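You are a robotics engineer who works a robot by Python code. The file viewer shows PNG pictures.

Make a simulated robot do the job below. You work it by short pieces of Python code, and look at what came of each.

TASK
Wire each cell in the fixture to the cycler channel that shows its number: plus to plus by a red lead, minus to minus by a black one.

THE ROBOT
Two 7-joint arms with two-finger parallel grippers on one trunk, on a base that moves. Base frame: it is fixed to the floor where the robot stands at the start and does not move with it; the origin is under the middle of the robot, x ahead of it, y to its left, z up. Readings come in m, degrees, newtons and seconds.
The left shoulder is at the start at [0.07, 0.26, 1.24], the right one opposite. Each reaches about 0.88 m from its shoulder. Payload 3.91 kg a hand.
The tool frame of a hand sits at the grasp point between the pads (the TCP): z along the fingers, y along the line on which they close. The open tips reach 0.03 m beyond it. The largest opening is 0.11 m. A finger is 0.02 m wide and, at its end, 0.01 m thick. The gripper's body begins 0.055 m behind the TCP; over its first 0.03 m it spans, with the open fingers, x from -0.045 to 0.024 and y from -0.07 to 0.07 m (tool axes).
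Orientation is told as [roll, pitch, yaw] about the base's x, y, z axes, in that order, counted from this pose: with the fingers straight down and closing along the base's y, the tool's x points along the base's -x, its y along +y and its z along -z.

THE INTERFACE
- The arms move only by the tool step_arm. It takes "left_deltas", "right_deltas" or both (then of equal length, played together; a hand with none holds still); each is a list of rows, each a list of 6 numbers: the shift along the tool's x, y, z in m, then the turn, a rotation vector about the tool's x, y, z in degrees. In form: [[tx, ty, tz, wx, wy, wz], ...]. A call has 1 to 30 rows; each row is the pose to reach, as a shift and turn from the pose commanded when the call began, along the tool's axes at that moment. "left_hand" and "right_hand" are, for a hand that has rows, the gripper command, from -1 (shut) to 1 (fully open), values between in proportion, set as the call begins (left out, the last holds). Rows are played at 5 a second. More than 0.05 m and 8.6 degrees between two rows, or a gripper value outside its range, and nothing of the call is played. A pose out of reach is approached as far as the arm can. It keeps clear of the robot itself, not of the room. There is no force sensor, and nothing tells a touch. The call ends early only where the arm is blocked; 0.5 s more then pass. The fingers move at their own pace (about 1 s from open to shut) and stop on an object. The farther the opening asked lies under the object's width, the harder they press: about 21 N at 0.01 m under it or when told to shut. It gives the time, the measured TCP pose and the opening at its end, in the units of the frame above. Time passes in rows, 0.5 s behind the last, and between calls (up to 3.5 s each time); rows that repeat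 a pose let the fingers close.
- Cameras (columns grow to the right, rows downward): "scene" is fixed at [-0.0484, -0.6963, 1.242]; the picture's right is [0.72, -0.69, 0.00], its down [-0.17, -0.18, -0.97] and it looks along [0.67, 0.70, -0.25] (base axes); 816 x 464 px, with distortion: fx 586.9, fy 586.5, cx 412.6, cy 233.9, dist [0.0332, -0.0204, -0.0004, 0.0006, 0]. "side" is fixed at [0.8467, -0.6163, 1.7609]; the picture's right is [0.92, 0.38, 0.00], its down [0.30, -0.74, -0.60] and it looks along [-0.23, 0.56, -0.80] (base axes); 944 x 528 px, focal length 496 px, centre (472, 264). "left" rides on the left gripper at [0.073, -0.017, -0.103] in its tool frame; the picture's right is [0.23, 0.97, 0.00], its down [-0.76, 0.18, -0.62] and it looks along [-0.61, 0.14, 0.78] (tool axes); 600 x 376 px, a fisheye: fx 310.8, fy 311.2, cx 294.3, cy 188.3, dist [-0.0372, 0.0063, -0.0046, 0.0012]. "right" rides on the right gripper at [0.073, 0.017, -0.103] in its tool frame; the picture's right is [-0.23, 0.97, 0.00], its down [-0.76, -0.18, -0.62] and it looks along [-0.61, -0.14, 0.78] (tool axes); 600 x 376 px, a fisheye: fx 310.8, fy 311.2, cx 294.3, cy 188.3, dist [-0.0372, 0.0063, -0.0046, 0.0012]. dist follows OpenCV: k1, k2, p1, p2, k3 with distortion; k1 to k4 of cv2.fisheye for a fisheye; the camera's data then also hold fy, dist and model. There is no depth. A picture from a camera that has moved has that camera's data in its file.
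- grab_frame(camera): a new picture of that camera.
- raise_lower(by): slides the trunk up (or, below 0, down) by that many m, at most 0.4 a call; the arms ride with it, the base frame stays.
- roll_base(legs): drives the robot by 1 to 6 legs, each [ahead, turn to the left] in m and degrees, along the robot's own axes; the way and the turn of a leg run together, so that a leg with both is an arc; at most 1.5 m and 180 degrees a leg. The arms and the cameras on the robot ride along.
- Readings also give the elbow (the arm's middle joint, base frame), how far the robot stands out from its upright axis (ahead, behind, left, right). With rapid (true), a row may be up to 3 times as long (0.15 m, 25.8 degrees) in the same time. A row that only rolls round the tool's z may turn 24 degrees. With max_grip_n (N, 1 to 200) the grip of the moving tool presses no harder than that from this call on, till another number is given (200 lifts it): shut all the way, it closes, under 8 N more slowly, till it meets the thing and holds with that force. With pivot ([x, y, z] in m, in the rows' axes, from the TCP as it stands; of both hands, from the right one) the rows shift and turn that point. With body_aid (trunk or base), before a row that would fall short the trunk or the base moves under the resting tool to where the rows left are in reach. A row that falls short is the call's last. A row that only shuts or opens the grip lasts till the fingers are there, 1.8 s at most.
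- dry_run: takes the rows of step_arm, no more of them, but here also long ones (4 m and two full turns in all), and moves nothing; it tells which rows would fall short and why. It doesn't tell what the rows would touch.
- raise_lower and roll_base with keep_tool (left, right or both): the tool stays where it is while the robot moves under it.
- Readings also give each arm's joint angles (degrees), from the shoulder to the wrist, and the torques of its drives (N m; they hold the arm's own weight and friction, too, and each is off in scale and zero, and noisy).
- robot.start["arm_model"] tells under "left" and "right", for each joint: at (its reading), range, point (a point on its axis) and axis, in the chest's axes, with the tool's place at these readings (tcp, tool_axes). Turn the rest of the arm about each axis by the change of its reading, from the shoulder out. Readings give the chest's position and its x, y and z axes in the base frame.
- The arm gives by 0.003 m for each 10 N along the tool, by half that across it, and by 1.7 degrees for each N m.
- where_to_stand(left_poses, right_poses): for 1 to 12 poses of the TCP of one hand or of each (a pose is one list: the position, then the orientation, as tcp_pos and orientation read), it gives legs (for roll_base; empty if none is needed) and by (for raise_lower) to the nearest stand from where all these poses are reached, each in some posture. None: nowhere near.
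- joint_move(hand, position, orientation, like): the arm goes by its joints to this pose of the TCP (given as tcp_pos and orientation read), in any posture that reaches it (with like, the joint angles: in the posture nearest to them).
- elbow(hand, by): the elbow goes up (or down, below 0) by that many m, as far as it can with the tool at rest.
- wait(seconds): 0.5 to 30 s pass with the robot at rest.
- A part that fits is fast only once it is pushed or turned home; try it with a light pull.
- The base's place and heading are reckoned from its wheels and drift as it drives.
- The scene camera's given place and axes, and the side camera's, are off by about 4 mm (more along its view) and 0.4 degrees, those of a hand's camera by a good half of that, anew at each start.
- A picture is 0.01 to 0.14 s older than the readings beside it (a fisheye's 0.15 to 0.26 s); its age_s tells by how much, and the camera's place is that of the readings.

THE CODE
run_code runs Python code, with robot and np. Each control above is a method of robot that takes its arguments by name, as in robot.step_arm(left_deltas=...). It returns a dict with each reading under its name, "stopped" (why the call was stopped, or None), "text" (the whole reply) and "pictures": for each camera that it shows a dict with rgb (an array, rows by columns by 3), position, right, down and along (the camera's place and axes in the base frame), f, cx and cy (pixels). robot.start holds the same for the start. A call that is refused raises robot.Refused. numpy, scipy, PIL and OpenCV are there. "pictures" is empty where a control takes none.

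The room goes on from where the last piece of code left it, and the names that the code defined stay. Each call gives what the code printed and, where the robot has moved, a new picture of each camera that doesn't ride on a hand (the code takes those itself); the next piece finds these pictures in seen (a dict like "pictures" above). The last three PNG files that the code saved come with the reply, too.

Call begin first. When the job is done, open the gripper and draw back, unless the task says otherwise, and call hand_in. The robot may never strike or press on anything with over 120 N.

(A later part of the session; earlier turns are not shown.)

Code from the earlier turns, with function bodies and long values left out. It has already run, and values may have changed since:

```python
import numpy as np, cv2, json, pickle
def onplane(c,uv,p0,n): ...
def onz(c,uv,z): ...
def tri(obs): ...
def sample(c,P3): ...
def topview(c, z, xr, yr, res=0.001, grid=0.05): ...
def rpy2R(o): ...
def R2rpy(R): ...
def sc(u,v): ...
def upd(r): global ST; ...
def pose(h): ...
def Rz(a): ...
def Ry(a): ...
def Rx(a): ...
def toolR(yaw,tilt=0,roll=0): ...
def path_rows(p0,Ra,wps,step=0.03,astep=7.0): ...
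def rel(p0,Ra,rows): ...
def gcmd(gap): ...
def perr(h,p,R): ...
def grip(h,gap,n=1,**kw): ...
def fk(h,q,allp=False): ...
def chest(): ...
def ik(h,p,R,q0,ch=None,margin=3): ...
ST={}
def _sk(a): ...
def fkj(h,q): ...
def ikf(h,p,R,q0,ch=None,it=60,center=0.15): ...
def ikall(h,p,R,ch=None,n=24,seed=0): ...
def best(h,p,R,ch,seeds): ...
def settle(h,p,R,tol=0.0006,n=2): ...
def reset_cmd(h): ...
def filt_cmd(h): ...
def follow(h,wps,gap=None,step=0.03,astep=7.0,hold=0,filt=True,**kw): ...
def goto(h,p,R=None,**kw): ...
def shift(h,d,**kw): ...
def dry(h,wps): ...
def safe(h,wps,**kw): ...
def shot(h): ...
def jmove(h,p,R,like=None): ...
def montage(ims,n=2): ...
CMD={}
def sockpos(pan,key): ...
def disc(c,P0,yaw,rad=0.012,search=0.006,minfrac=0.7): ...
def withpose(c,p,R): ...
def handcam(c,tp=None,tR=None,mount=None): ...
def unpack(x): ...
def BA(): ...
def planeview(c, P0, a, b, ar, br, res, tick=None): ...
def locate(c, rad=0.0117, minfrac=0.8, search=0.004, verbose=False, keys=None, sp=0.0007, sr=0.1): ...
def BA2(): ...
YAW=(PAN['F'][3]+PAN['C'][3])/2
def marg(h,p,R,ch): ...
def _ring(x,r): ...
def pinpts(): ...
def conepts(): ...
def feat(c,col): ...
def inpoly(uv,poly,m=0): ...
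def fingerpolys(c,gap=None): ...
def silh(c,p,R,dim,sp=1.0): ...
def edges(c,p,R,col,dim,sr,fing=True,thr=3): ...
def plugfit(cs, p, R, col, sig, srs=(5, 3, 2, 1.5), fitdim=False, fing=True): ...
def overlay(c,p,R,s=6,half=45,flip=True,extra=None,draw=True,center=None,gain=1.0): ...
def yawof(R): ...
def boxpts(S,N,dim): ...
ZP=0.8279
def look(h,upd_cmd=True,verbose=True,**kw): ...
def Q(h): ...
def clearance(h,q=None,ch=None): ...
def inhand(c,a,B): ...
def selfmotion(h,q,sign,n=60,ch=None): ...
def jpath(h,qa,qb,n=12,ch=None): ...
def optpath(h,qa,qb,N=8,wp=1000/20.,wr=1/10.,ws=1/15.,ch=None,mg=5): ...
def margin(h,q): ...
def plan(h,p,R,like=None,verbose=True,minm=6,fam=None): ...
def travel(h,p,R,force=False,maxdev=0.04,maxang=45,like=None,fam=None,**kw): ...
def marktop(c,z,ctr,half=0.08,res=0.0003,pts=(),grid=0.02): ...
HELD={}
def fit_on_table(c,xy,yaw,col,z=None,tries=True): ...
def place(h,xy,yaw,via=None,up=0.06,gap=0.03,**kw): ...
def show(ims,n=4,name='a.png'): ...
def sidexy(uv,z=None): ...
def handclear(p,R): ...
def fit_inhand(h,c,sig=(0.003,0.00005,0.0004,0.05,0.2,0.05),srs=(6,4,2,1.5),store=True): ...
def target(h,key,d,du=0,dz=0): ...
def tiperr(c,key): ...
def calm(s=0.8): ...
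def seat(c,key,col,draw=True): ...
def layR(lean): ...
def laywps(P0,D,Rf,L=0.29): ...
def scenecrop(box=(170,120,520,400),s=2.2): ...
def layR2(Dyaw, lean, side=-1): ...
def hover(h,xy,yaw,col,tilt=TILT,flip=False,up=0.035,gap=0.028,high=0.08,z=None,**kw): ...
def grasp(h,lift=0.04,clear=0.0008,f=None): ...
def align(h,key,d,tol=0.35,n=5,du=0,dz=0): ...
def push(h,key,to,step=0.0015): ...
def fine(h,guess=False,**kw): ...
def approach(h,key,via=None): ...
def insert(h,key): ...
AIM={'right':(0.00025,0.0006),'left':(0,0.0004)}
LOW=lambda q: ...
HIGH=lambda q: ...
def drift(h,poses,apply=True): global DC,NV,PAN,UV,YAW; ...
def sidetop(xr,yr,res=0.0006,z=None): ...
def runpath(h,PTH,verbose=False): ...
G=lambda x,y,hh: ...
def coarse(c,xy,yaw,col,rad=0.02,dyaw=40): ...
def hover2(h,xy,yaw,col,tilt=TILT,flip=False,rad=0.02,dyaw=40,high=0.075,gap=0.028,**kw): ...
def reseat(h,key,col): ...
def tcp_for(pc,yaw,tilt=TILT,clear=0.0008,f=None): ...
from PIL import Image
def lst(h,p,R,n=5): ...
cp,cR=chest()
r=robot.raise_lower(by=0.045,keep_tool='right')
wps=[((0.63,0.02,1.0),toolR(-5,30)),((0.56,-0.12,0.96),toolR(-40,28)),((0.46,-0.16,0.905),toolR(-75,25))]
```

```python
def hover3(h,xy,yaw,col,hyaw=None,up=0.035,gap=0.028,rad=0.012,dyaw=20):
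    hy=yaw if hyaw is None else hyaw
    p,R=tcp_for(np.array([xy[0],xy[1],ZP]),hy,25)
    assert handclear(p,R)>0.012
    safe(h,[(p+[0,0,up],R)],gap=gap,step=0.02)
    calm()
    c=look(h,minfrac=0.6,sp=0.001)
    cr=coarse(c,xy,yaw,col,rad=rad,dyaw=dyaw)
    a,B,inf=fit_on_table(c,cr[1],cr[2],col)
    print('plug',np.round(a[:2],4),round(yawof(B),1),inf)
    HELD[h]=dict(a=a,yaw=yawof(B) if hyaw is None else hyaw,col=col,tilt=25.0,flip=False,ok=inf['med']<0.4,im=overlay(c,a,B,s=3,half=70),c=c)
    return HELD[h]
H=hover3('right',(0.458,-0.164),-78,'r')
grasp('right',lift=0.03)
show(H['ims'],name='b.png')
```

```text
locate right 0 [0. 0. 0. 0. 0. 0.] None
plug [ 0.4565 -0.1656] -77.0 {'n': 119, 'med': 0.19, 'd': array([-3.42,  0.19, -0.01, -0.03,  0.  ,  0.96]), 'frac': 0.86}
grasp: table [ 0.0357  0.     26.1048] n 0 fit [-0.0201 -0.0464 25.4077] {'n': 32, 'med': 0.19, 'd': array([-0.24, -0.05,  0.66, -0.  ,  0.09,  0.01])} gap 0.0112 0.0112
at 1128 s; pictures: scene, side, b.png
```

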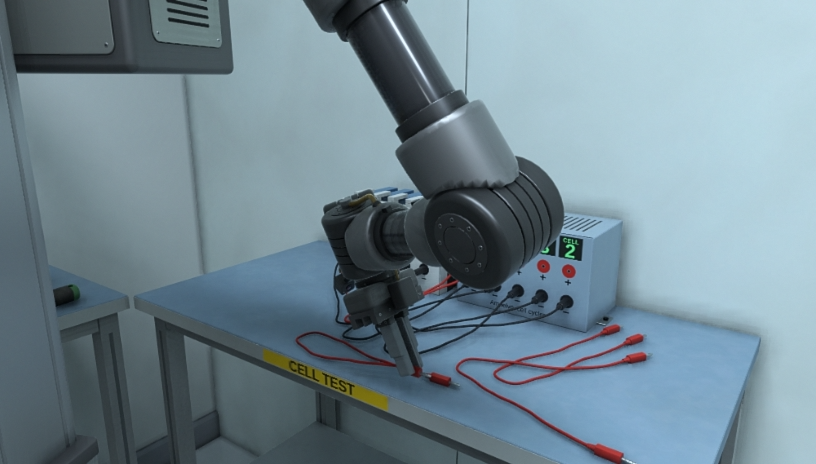

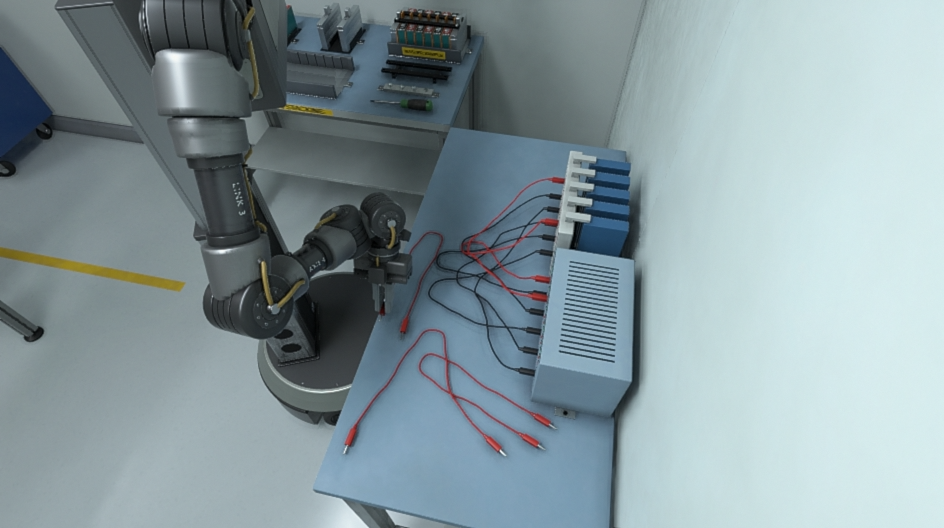

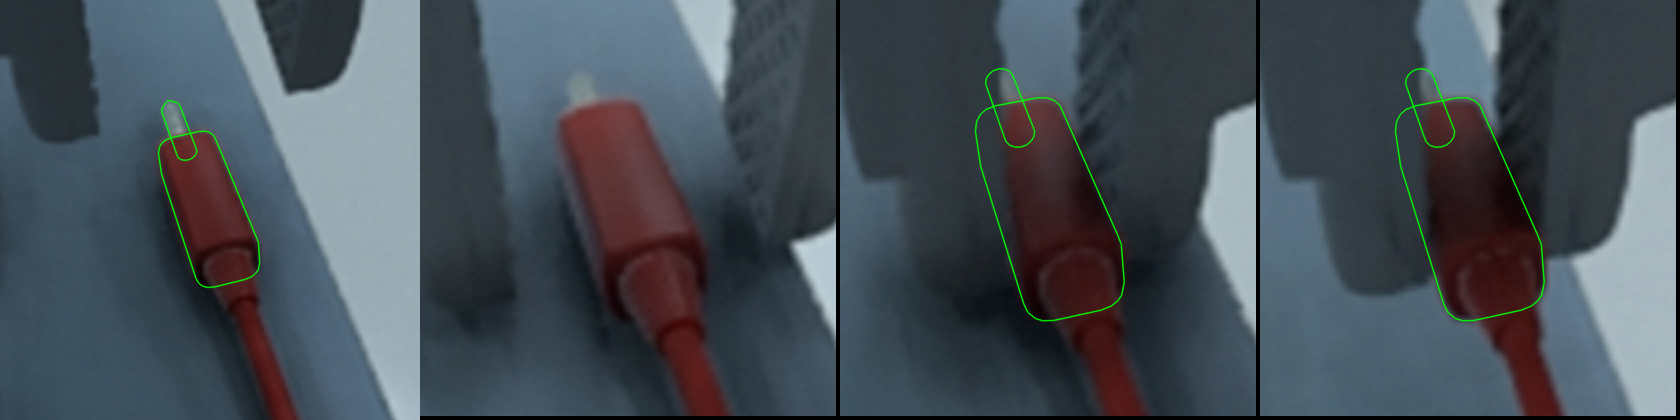

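```python
cands=[[((0.48,-0.125,0.93),toolR(-45,30)),((0.50,-0.05,1.0),toolR(0,38)),((0.51,0.06,1.05),toolR(35,40)),((0.53,0.18,1.05),toolR(45,38)),((0.56,0.25,1.02),toolR(40,32))],
[((0.49,-0.125,0.93),toolR(-40,30)),((0.54,-0.05,1.0),toolR(0,38)),((0.56,0.06,1.04),toolR(25,40)),((0.56,0.18,1.05),toolR(35,38)),((0.57,0.25,1.02),toolR(35,32))]]
for w in cands: print(dry('right',w))
```

```text
every row is in reach
every row is in reach
at 1128 s; pictures: scene, side
```

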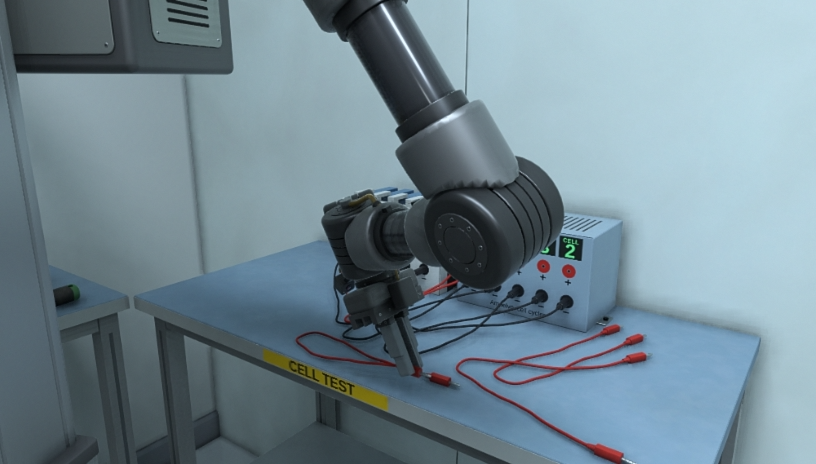

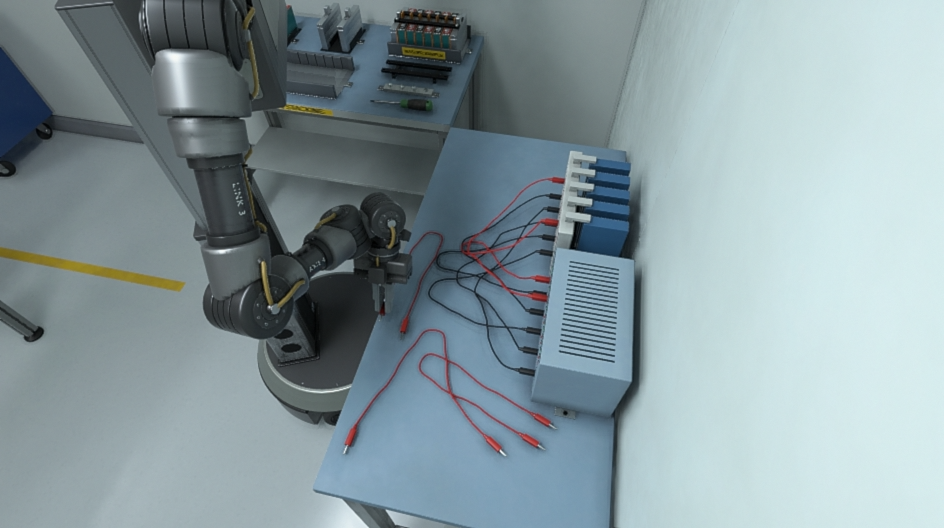

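```python
safe('right',cands[0][:3],step=0.02)
calm()
print(Q('right'))
Image.fromarray(scenecrop((220,200,560,420),3)).save('a.png')
```

```text
([25, 45, -70, 137, -6, -91, 82], [0.52, -0.3, 1.17])
at 1133 s; pictures: scene, side, a.png
```

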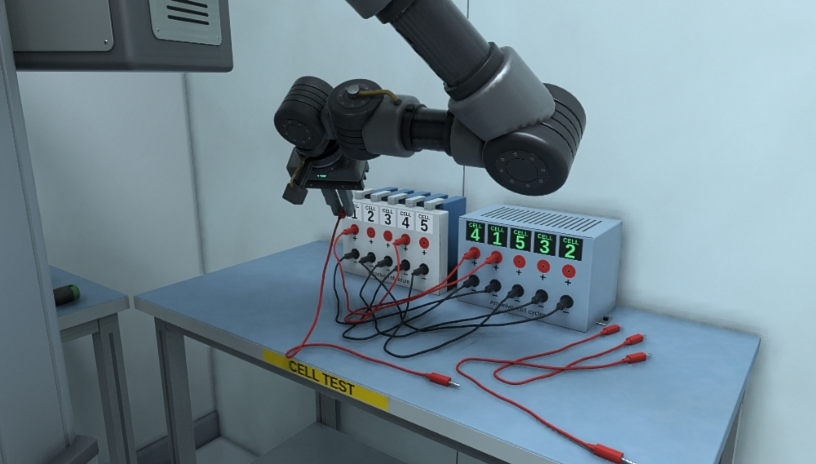

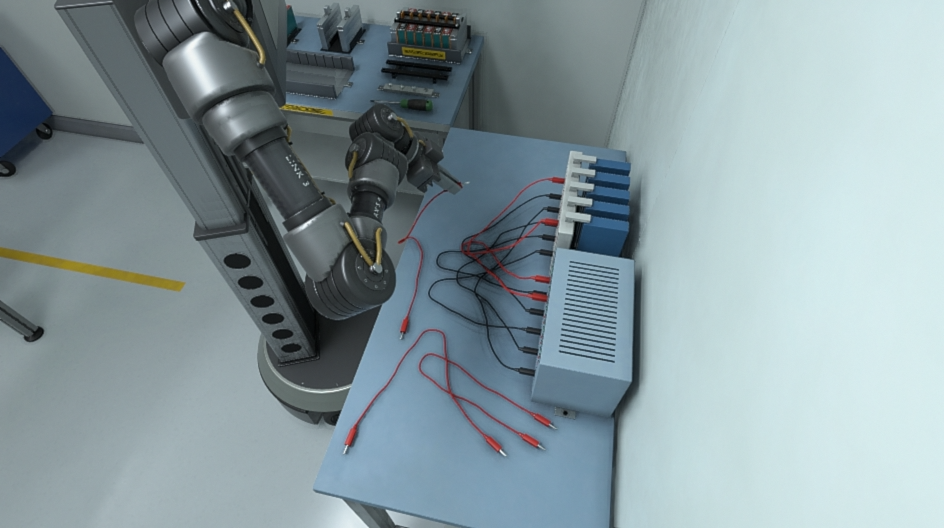

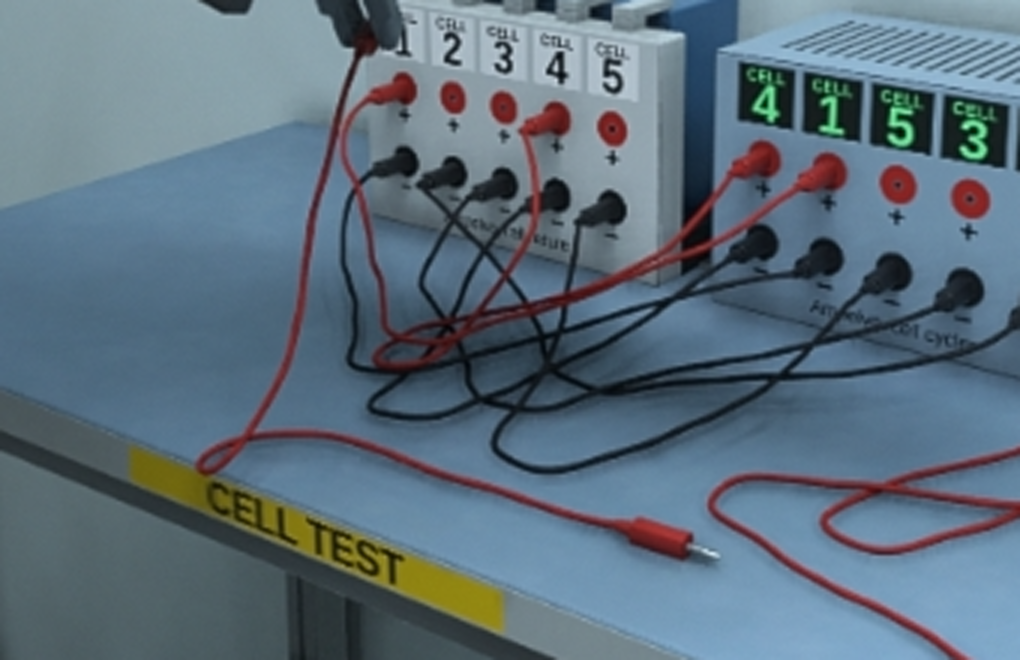

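```python
safe('right',[((0.56,0.15,1.05),toolR(35,36)),((0.63,0.18,1.01),toolR(YAW+6,28))],step=0.02)
print(Q('right'))
p,R=target('right',('F',2,1),-0.016); lst('right',p,R,2)
approach('right',('F',2,1))
show(HELD['right']['ims'],name='c.png')
c=shot('right'); Image.fromarray(c['rgb']).resize((1200,752)).rotate(180).save('a.png')
```

```text
([24, 13, -43, 99, 27, -94, 33], [0.46, -0.13, 1.1])
    [array([ 35.83,  13.52, -33.81,  71.25, -44.11, -76.29,  96.24]), 36.52, array([ 0.51, -0.09,  1.14])]
    [array([ 27.62,   7.16, -27.92,  75.78,   3.7 , -81.13,  46.12]), 30.16, array([ 0.46, -0.08,  1.11])]
in hand [ 0.4292 -0.0817 25.2066] {'n': 33, 'med': 0.25, 'd': array([-0.49, -0.04, -0.01, -0.  ,  0.11,  0.01])} ([25, 6, -32, 80, 25, -83, 30], [0.44, -0.09, 1.1]) 0.125
  align [-2.59 -0.03 -0.02] [ 0.08  0.32 -0.06] 13 0.13
  align [-2.55 -0.02 -0.08] [ 0.06  0.33 -0.07] 12 0.08
  align [-2.91  0.88  1.13] [-0.05 -0.2  -0.08] 13 0.09
  align [-2.96  0.93  1.09] [-0.05 -0.2  -0.07] 13 0.09
at 1145 s; pictures: scene, side, c.png, a.png
```

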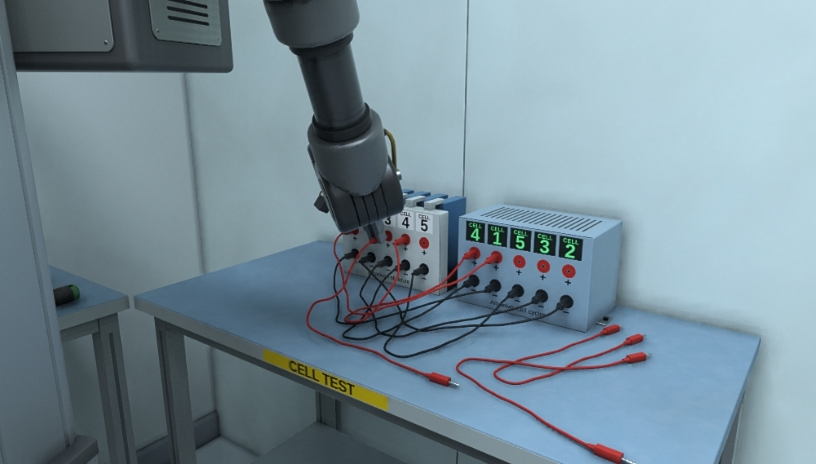

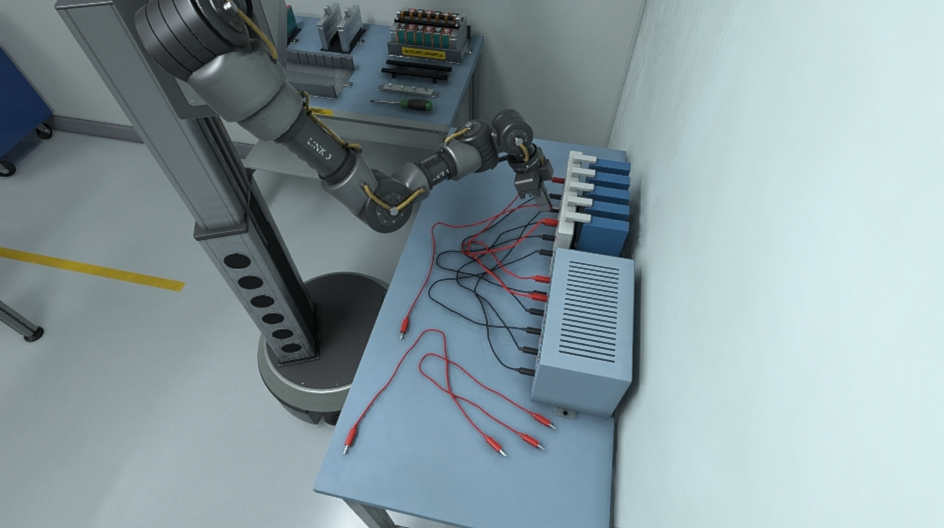

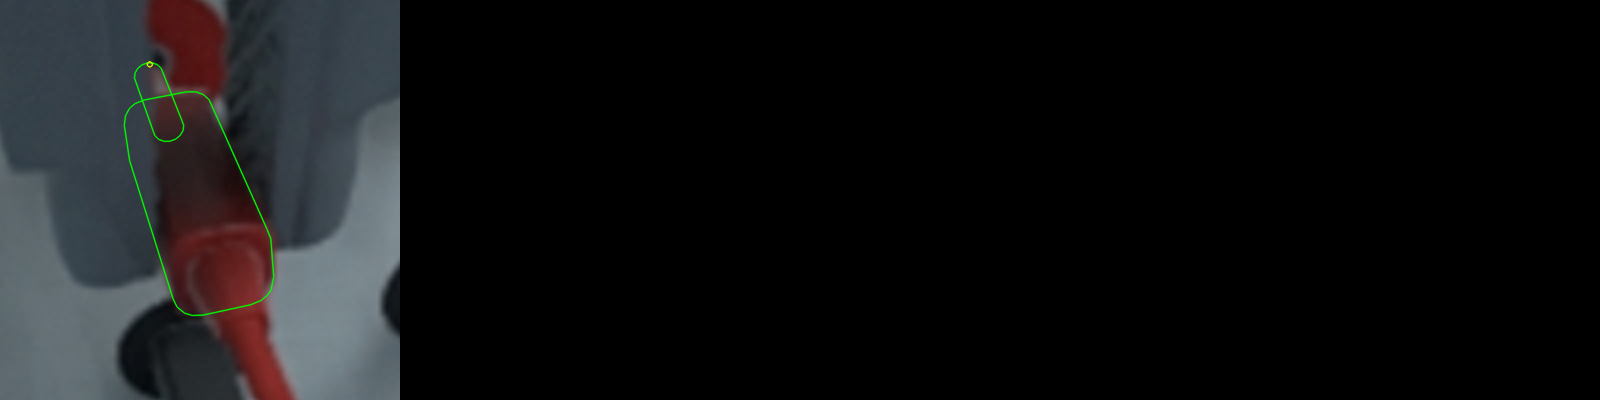

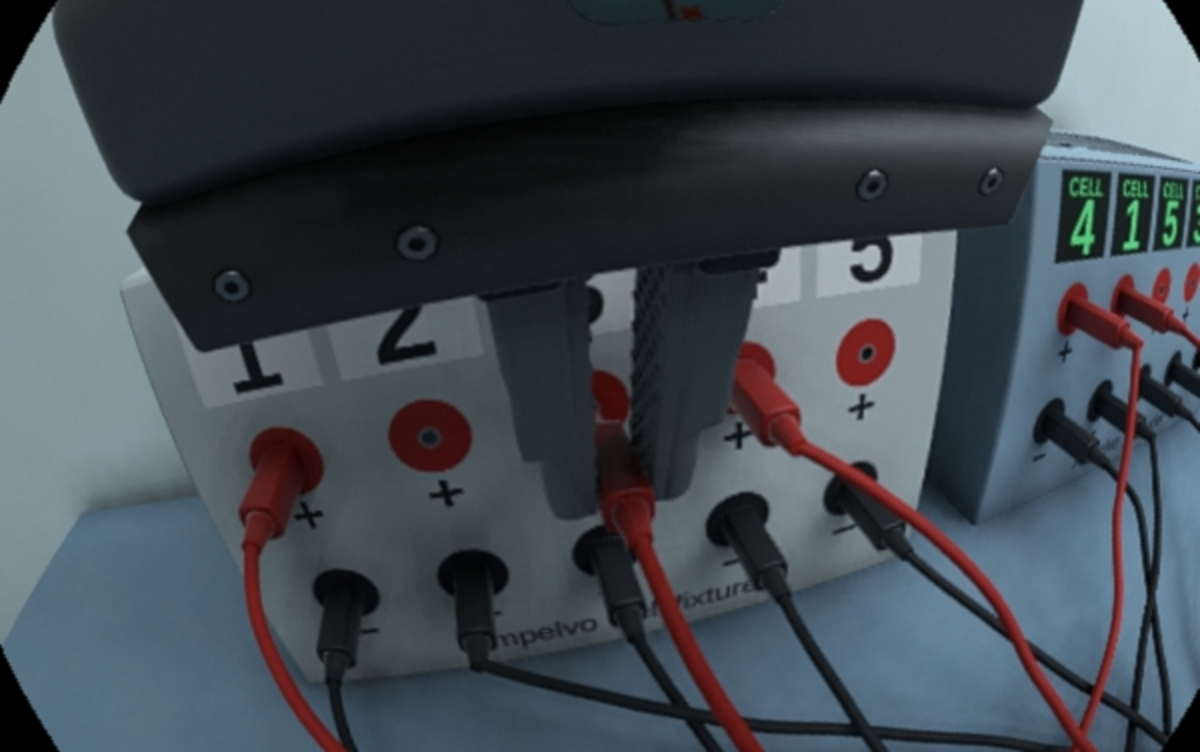

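```python
align('right',('F',2,1),0.003,tol=0.45,n=4,du=AIM['right'][0],dz=AIM['right'][1])
insert('right',('F',2,1))
print(pose('right')[0])
```

```text
align [-2.94 -0.23  0.75] [-0.05 -0.23 -0.06] 12 0.09
  align [-3.46  1.07  0.22] [0.05 0.28 0.43] 13 0.13
  align [-2.72  0.11  1.04] [ 0.04  0.28 -0.05] 13 0.09
  cmd 4.0 is [3.26 0.16 0.59] n 12 slip [0.03 0.04] t6 0.51 gap 0.0111
  cmd 11.0 is [9.67 0.16 0.56] n 13 slip [0.19 0.05] t6 0.67 gap 0.0111
  cmd 21.0 is [16.16  0.16  0.5 ] n 13 slip [0.35 0.13] t6 1.79 gap 0.0111
  cmd 23.5 is [16.18  0.2   0.47] n 13 slip [0.34 0.12] t6 2.34 gap 0.0111
  cmd 14.0 is [16.23  0.17  0.54] n 13 slip [0.38 0.13] t6 -0.03 gap 0.0111
  cmd 20.7 is [16.21  0.21  0.49] n 14 slip [0.37 0.13] t6 1.63 gap 0.0111
  home at 16.2, the pull moved it -0.05, tcp 25.9 from the panel
  seat [ 1.09 -0.38  0.01 -0.93  0.27 -1.92] 65 0.18
[0.6721 0.1884 1.0053]
at 1164 s; pictures: scene, side, a.png
```

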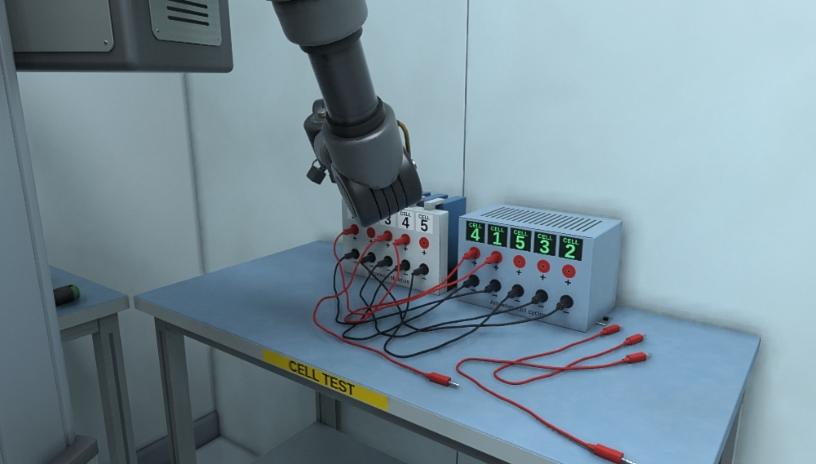

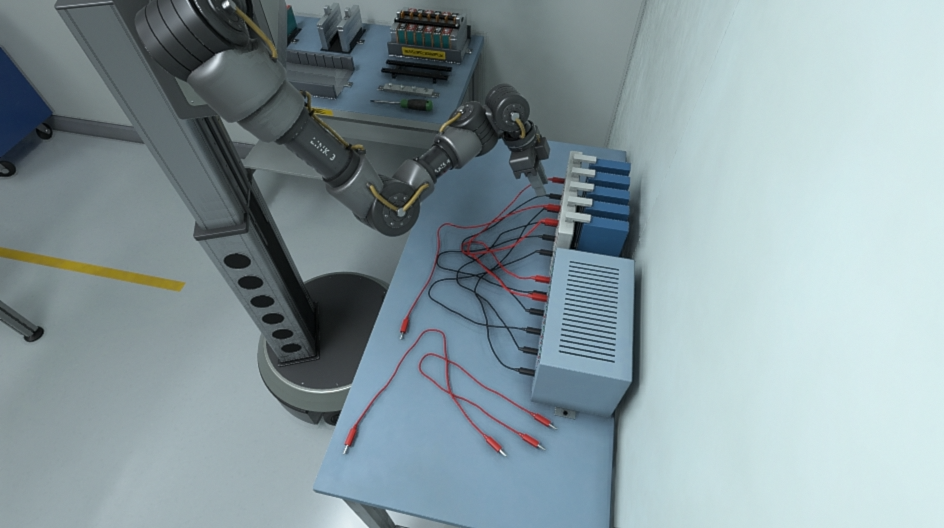

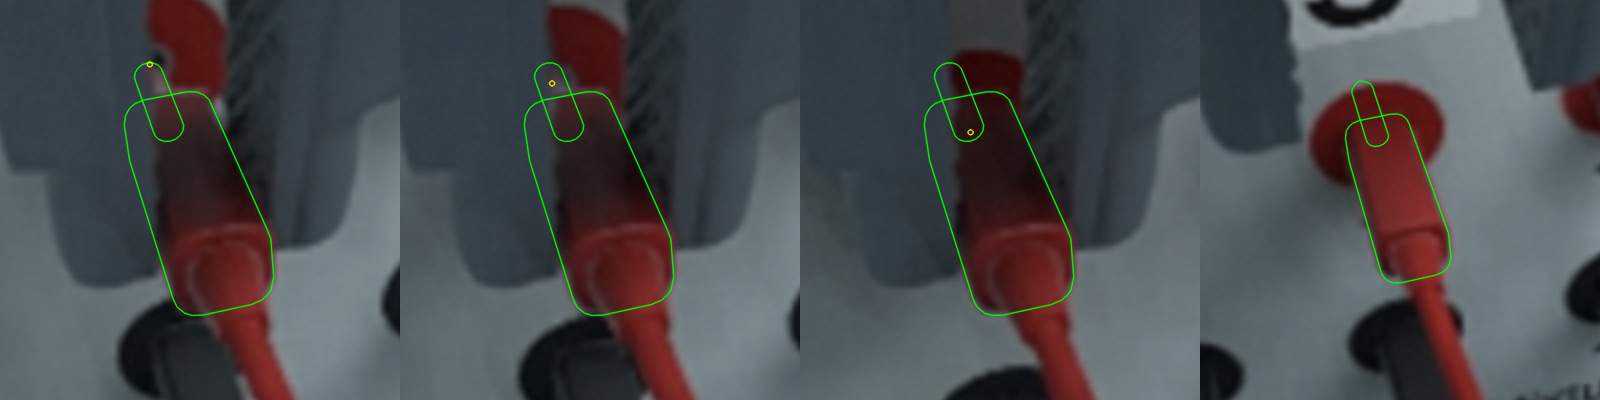

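```python
wps=[((0.63,0.02,1.01),toolR(-5,30)),((0.57,-0.12,0.96),toolR(-40,28)),((0.505,-0.16,0.905),toolR(-75,25))]
print(dry('right',wps))
safe('right',wps,gap=0.028)
H=hover3('right',(0.507,-0.169),-78,'r')
grasp('right',lift=0.03)
show(H['ims'],name='b.png')
```

```text
every row is in reach
locate right 0 [0. 0. 0. 0. 0. 0.] None
plug [ 0.5052 -0.1721] -76.9 {'n': 118, 'med': 0.11, 'd': array([-3.05, -0.18, -0.01, -0.02,  0.  ,  1.09]), 'frac': 0.86}
grasp: table [ 0.0357  0.     26.1048] n 0 fit [ 2.9065 -0.0568 24.1579] {'n': 39, 'med': 0.3, 'd': array([-3.42, -0.06,  0.55, -0.  ,  0.1 ,  0.02])} gap 0.011 0.011
at 1174 s; pictures: scene, side, b.png
```

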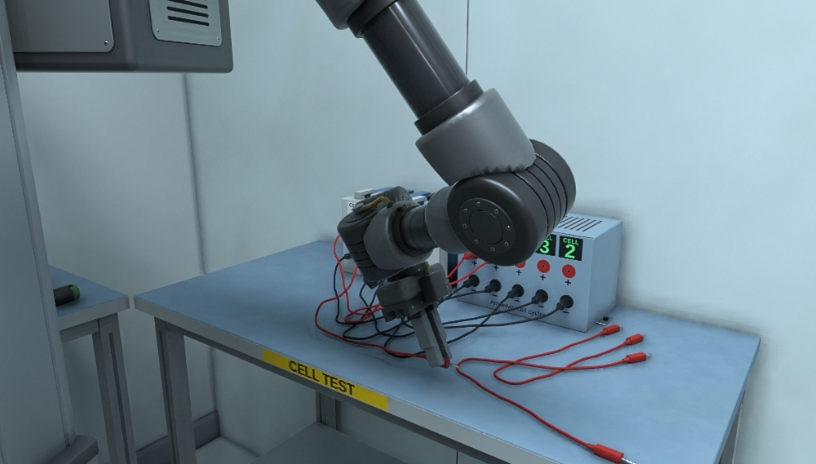

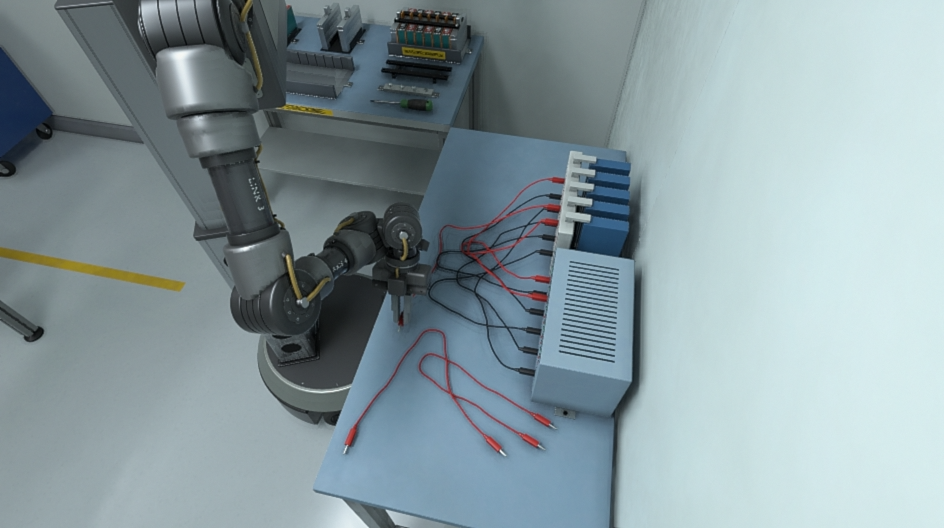

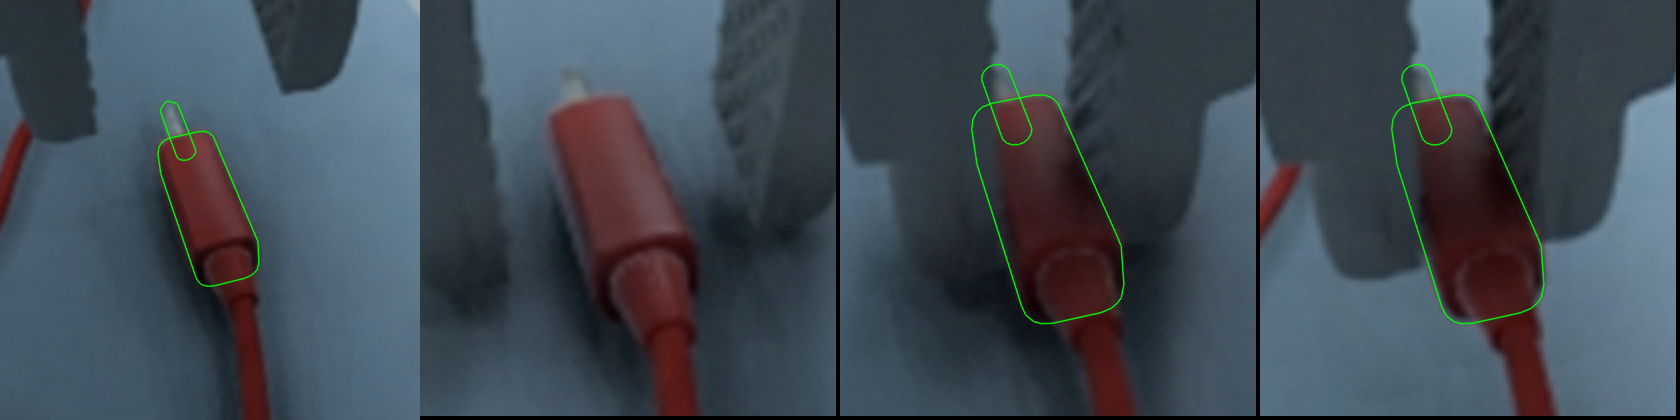

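```python
p0,R0=CMD['right']
goto('right',p0+np.array([0,0,-0.0295]),R0,step=0.008)
calm(0.5)
grip('right',0.028)
goto('right',p0+np.array([0,0,0.005]),R0,step=0.012)
H=hover3('right',(0.505,-0.172),-77,'r')
H['a']=H['a']-0.001*np.array([np.cos(np.radians(H['yaw'])),np.sin(np.radians(H['yaw'])),0])
grasp('right',lift=0.03)
show(H['ims'],name='b.png')
```

```text
Traceback (most recent call last):
  File "code156", line 6, in <module>
    H=hover3('right',(0.505,-0.172),-77,'r')
  File "code150", line 5, in hover3
    safe(h,[(p+[0,0,up],R)],gap=gap,step=0.02)
    ~~~~^^^^^^^^^^^^^^^^^^^^^^^^^^^^^^^^^^^^^^
RuntimeError: right hand would fall short: row 1 (row 1: joint 6 at its end (1 is at the shoulder); short by 0.001 m and 38.0 degrees; another posture of the arm reaches the last pose; with body_aid the robot looks for a place from which the rows are in reach)
at 1178 s; pictures: scene, side
```

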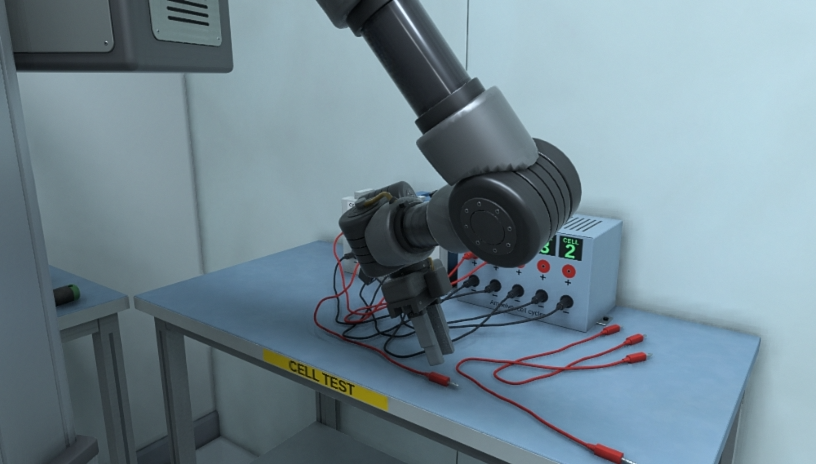

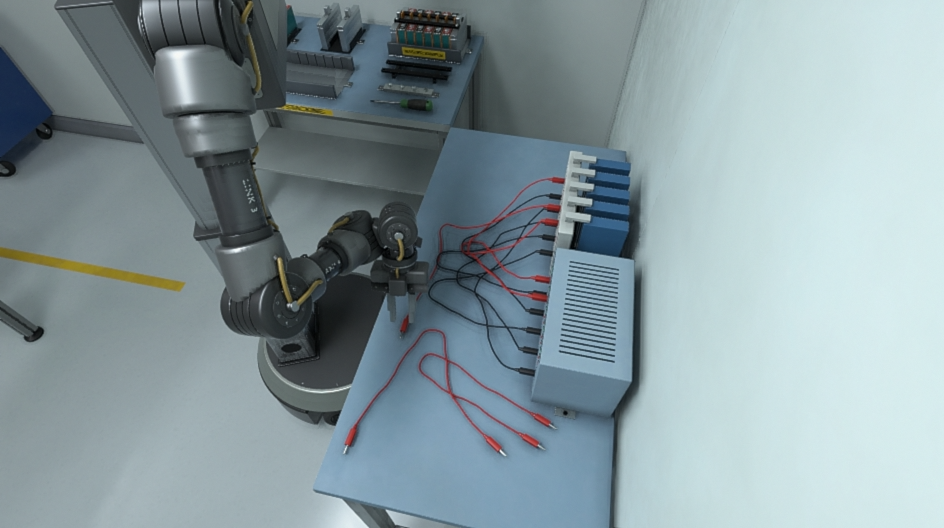

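```python
import types,builtins,dis
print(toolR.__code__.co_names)
used={}
def gl(code):
    s=set(i.argval for i in dis.get_instructions(code) if i.opname=='LOAD_GLOBAL')
    for k in code.co_consts:
        if isinstance(k,types.CodeType): s|=gl(k)
    return s
for n_,f_ in list(globals().items()):
    if isinstance(f_,types.FunctionType) and f_.__module__==insert.__module__:
        for g_ in gl(f_.__code__):
            if g_ in globals() and not callable(globals()[g_]) and not isinstance(globals()[g_],types.ModuleType): used.setdefault(g_,[]).append(n_)
for k_,v_ in used.items(): print(k_,v_[:6])
print(R0)
```

```text
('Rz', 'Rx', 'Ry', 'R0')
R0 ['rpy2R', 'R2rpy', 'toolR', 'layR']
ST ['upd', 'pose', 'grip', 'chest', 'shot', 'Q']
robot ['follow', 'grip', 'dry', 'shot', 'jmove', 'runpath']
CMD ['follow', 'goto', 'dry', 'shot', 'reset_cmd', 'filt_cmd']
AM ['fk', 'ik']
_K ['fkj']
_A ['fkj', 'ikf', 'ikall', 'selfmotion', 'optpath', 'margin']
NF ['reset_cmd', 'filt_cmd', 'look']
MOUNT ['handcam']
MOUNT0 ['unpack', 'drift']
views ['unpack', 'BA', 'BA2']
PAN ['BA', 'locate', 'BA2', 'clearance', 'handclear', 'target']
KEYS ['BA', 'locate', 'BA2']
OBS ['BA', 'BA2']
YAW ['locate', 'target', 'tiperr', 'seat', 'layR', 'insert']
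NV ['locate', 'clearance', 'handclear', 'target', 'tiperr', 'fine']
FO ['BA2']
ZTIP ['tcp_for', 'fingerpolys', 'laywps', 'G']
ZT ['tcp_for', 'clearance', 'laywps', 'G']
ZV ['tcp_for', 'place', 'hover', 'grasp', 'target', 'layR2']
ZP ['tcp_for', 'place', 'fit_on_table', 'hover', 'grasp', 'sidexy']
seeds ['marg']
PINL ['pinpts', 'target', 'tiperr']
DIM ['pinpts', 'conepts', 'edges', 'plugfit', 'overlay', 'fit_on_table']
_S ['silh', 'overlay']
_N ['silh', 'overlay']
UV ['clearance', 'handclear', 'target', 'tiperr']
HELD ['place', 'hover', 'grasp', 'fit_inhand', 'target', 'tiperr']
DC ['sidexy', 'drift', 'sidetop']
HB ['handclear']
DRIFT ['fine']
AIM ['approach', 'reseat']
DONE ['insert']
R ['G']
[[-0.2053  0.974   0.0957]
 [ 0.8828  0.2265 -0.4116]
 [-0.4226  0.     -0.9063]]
at 1178 s; pictures: none, as the robot has not moved
```

```python
R0=np.diag([-1.0,1.0,-1.0])
print(toolR(165,25))
calm(0.5)
print(ST['right_tcp_pos'],ST['right_orientation'],ST['right_finger_gap'])
print(pose('right'),toolR(-77,25))
reset_cmd('right'); reset_cmd('left')
c=shot('right'); Image.fromarray(c['rgb']).resize((1200,752)).rotate(180).save('a.png')
```

```text
[[ 0.8754 -0.2588 -0.4082]
 [-0.2346 -0.9659  0.1094]
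 [-0.4226  0.     -0.9063]]
[0.5034, -0.1641, 0.8859] [-1.3, -22.8, -68.8] 0.0279
(array([ 0.5034, -0.1641,  0.8859]), array([[-0.3334,  0.9353,  0.1189],
       [ 0.8595,  0.3533, -0.3694],
       [-0.3875, -0.0209, -0.9216]])) [[-0.2039  0.9744  0.0951]
 [ 0.8831  0.225  -0.4118]
 [-0.4226  0.     -0.9063]]
at 1178 s; pictures: scene, side, a.png
```

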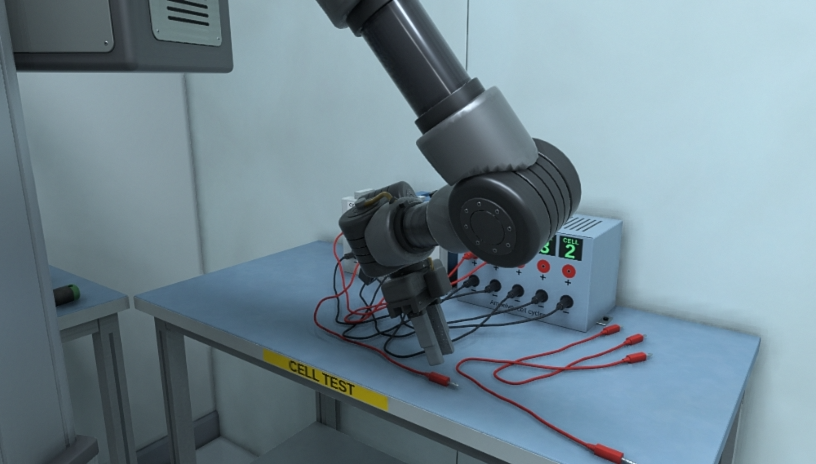

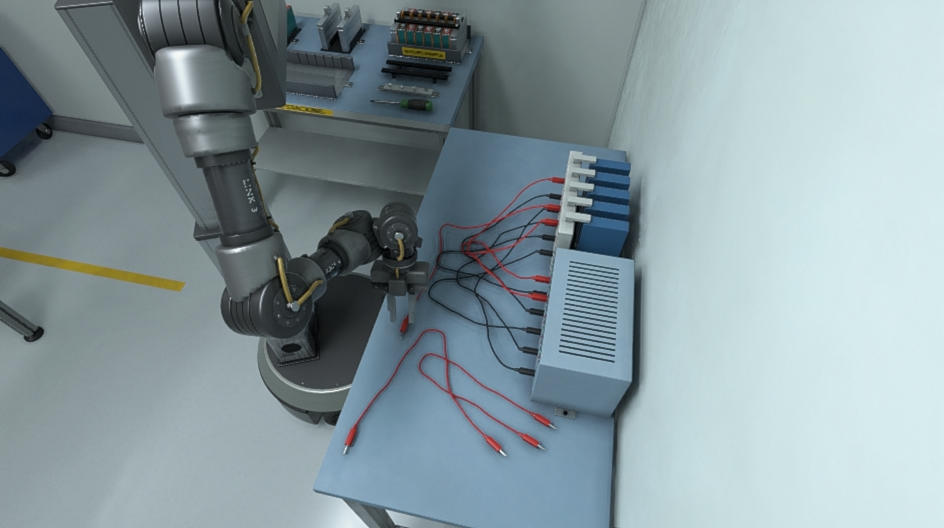

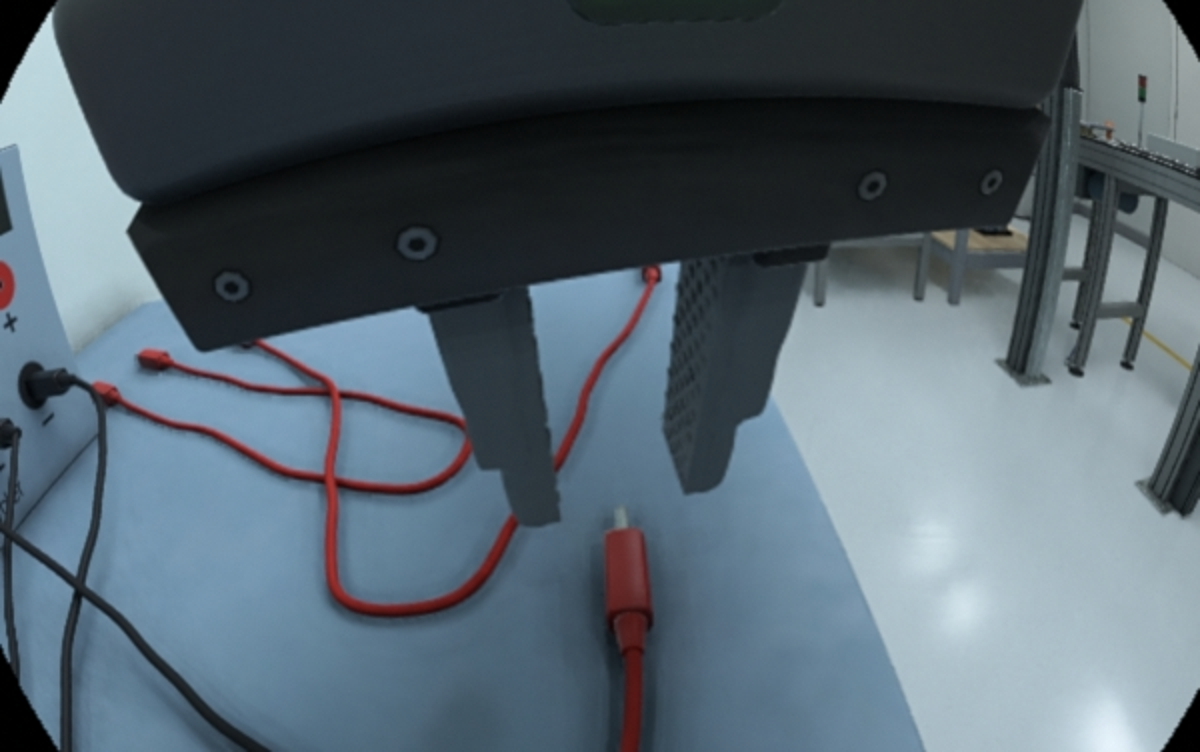

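```python
safe('right',[((0.50,-0.155,0.90),toolR(-77,25))])
H=hover3('right',(0.504,-0.171),-77,'r')
H['a']=H['a']-0.001*np.array([np.cos(np.radians(H['yaw'])),np.sin(np.radians(H['yaw'])),0])
grasp('right',lift=0.03)
show(H['ims'],name='b.png')
```

```text
locate right 0 [0. 0. 0. 0. 0. 0.] None
plug [ 0.5064 -0.1696] -79.5 {'n': 120, 'med': 0.19, 'd': array([-3.47,  0.22, -0.02, -0.03,  0.02, -2.5 ]), 'frac': 0.86}
grasp: table [ 0.0357  0.     26.1048] n 0 fit [-1.3795 -0.0193 26.7452] {'n': 30, 'med': 0.19, 'd': array([ 1.55, -0.02,  0.02, -0.  ,  0.08,  0.01])} gap 0.011 0.011
at 1186 s; pictures: scene, side, b.png
```

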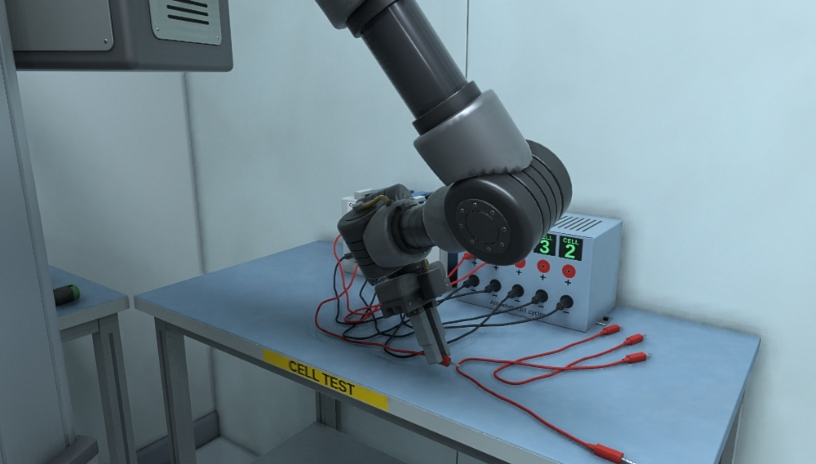

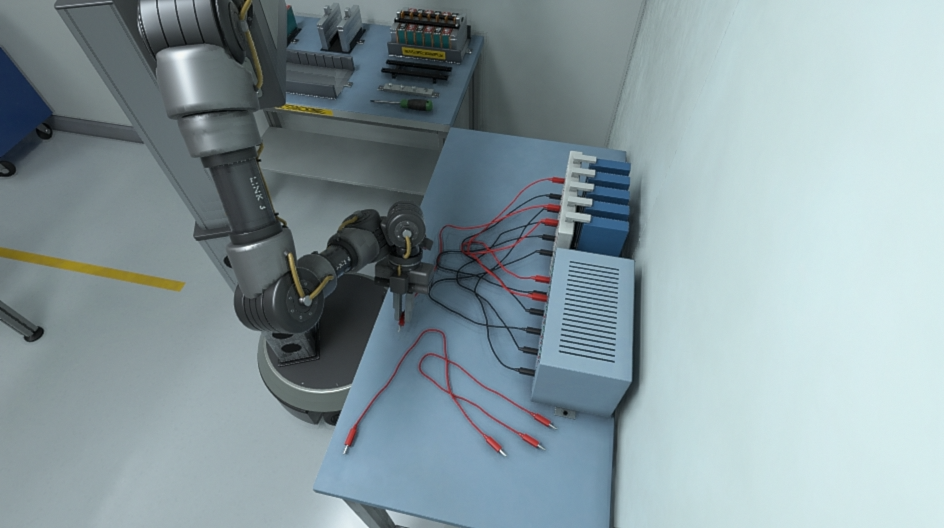

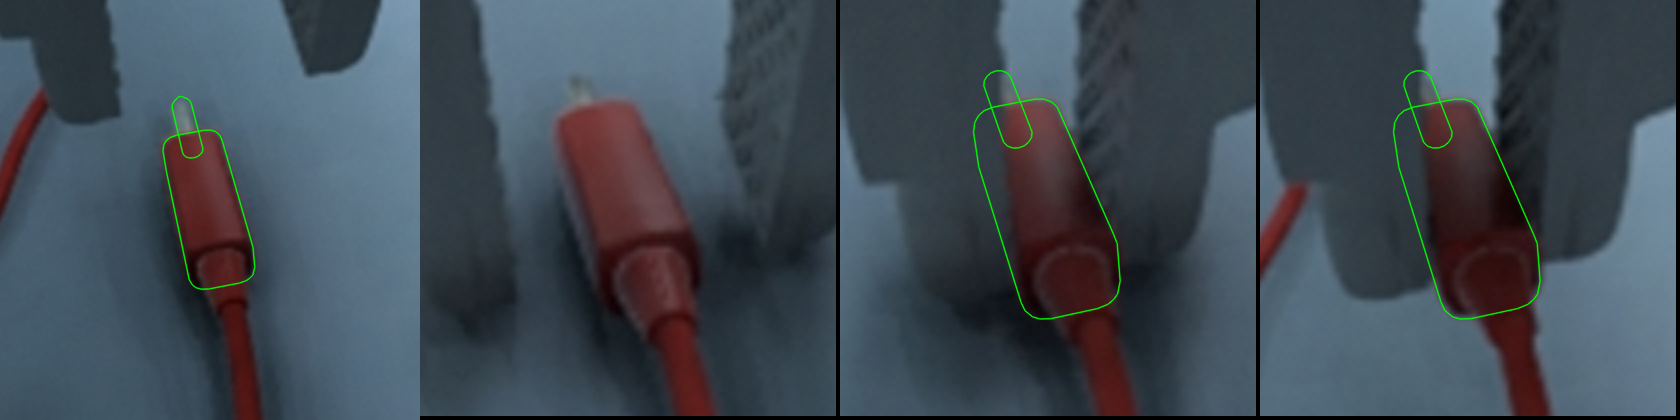

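```python
wps=[((0.525,-0.165,0.96),toolR(-35,32)),((0.58,-0.16,1.03),toolR(-5,35)),((0.66,-0.16,1.03),toolR(YAW,30)),((0.705,-0.157,0.995),toolR(YAW,27))]
print(dry('right',wps))
safe('right',wps,step=0.02)
print(Q('right'))
approach('right',('C',3,1))
show(HELD['right']['ims'],name='c.png')
c=shot('right'); Image.fromarray(c['rgb']).resize((1200,752)).rotate(180).save('a.png')
```

```text
every row is in reach
([6, 10, 16, 110, 73, -94, -62], [0.37, -0.19, 1.06])
in hand [-1.3231 -0.0286 26.856 ] {'n': 30, 'med': 0.19, 'd': array([-0.  , -0.01, -0.12, -0.  ,  0.08,  0.01])} ([19, -4, 39, 96, 57, -80, -74], [0.39, -0.08, 1.08]) 0.124
  align [-2.62 -0.49  1.16] [-0.02 -0.04 -0.31] 9 0.04
  align [-3.08  0.7   0.83] [-0.01 -0.02  0.18] 9 0.04
at 1197 s; pictures: scene, side, c.png, a.png
```

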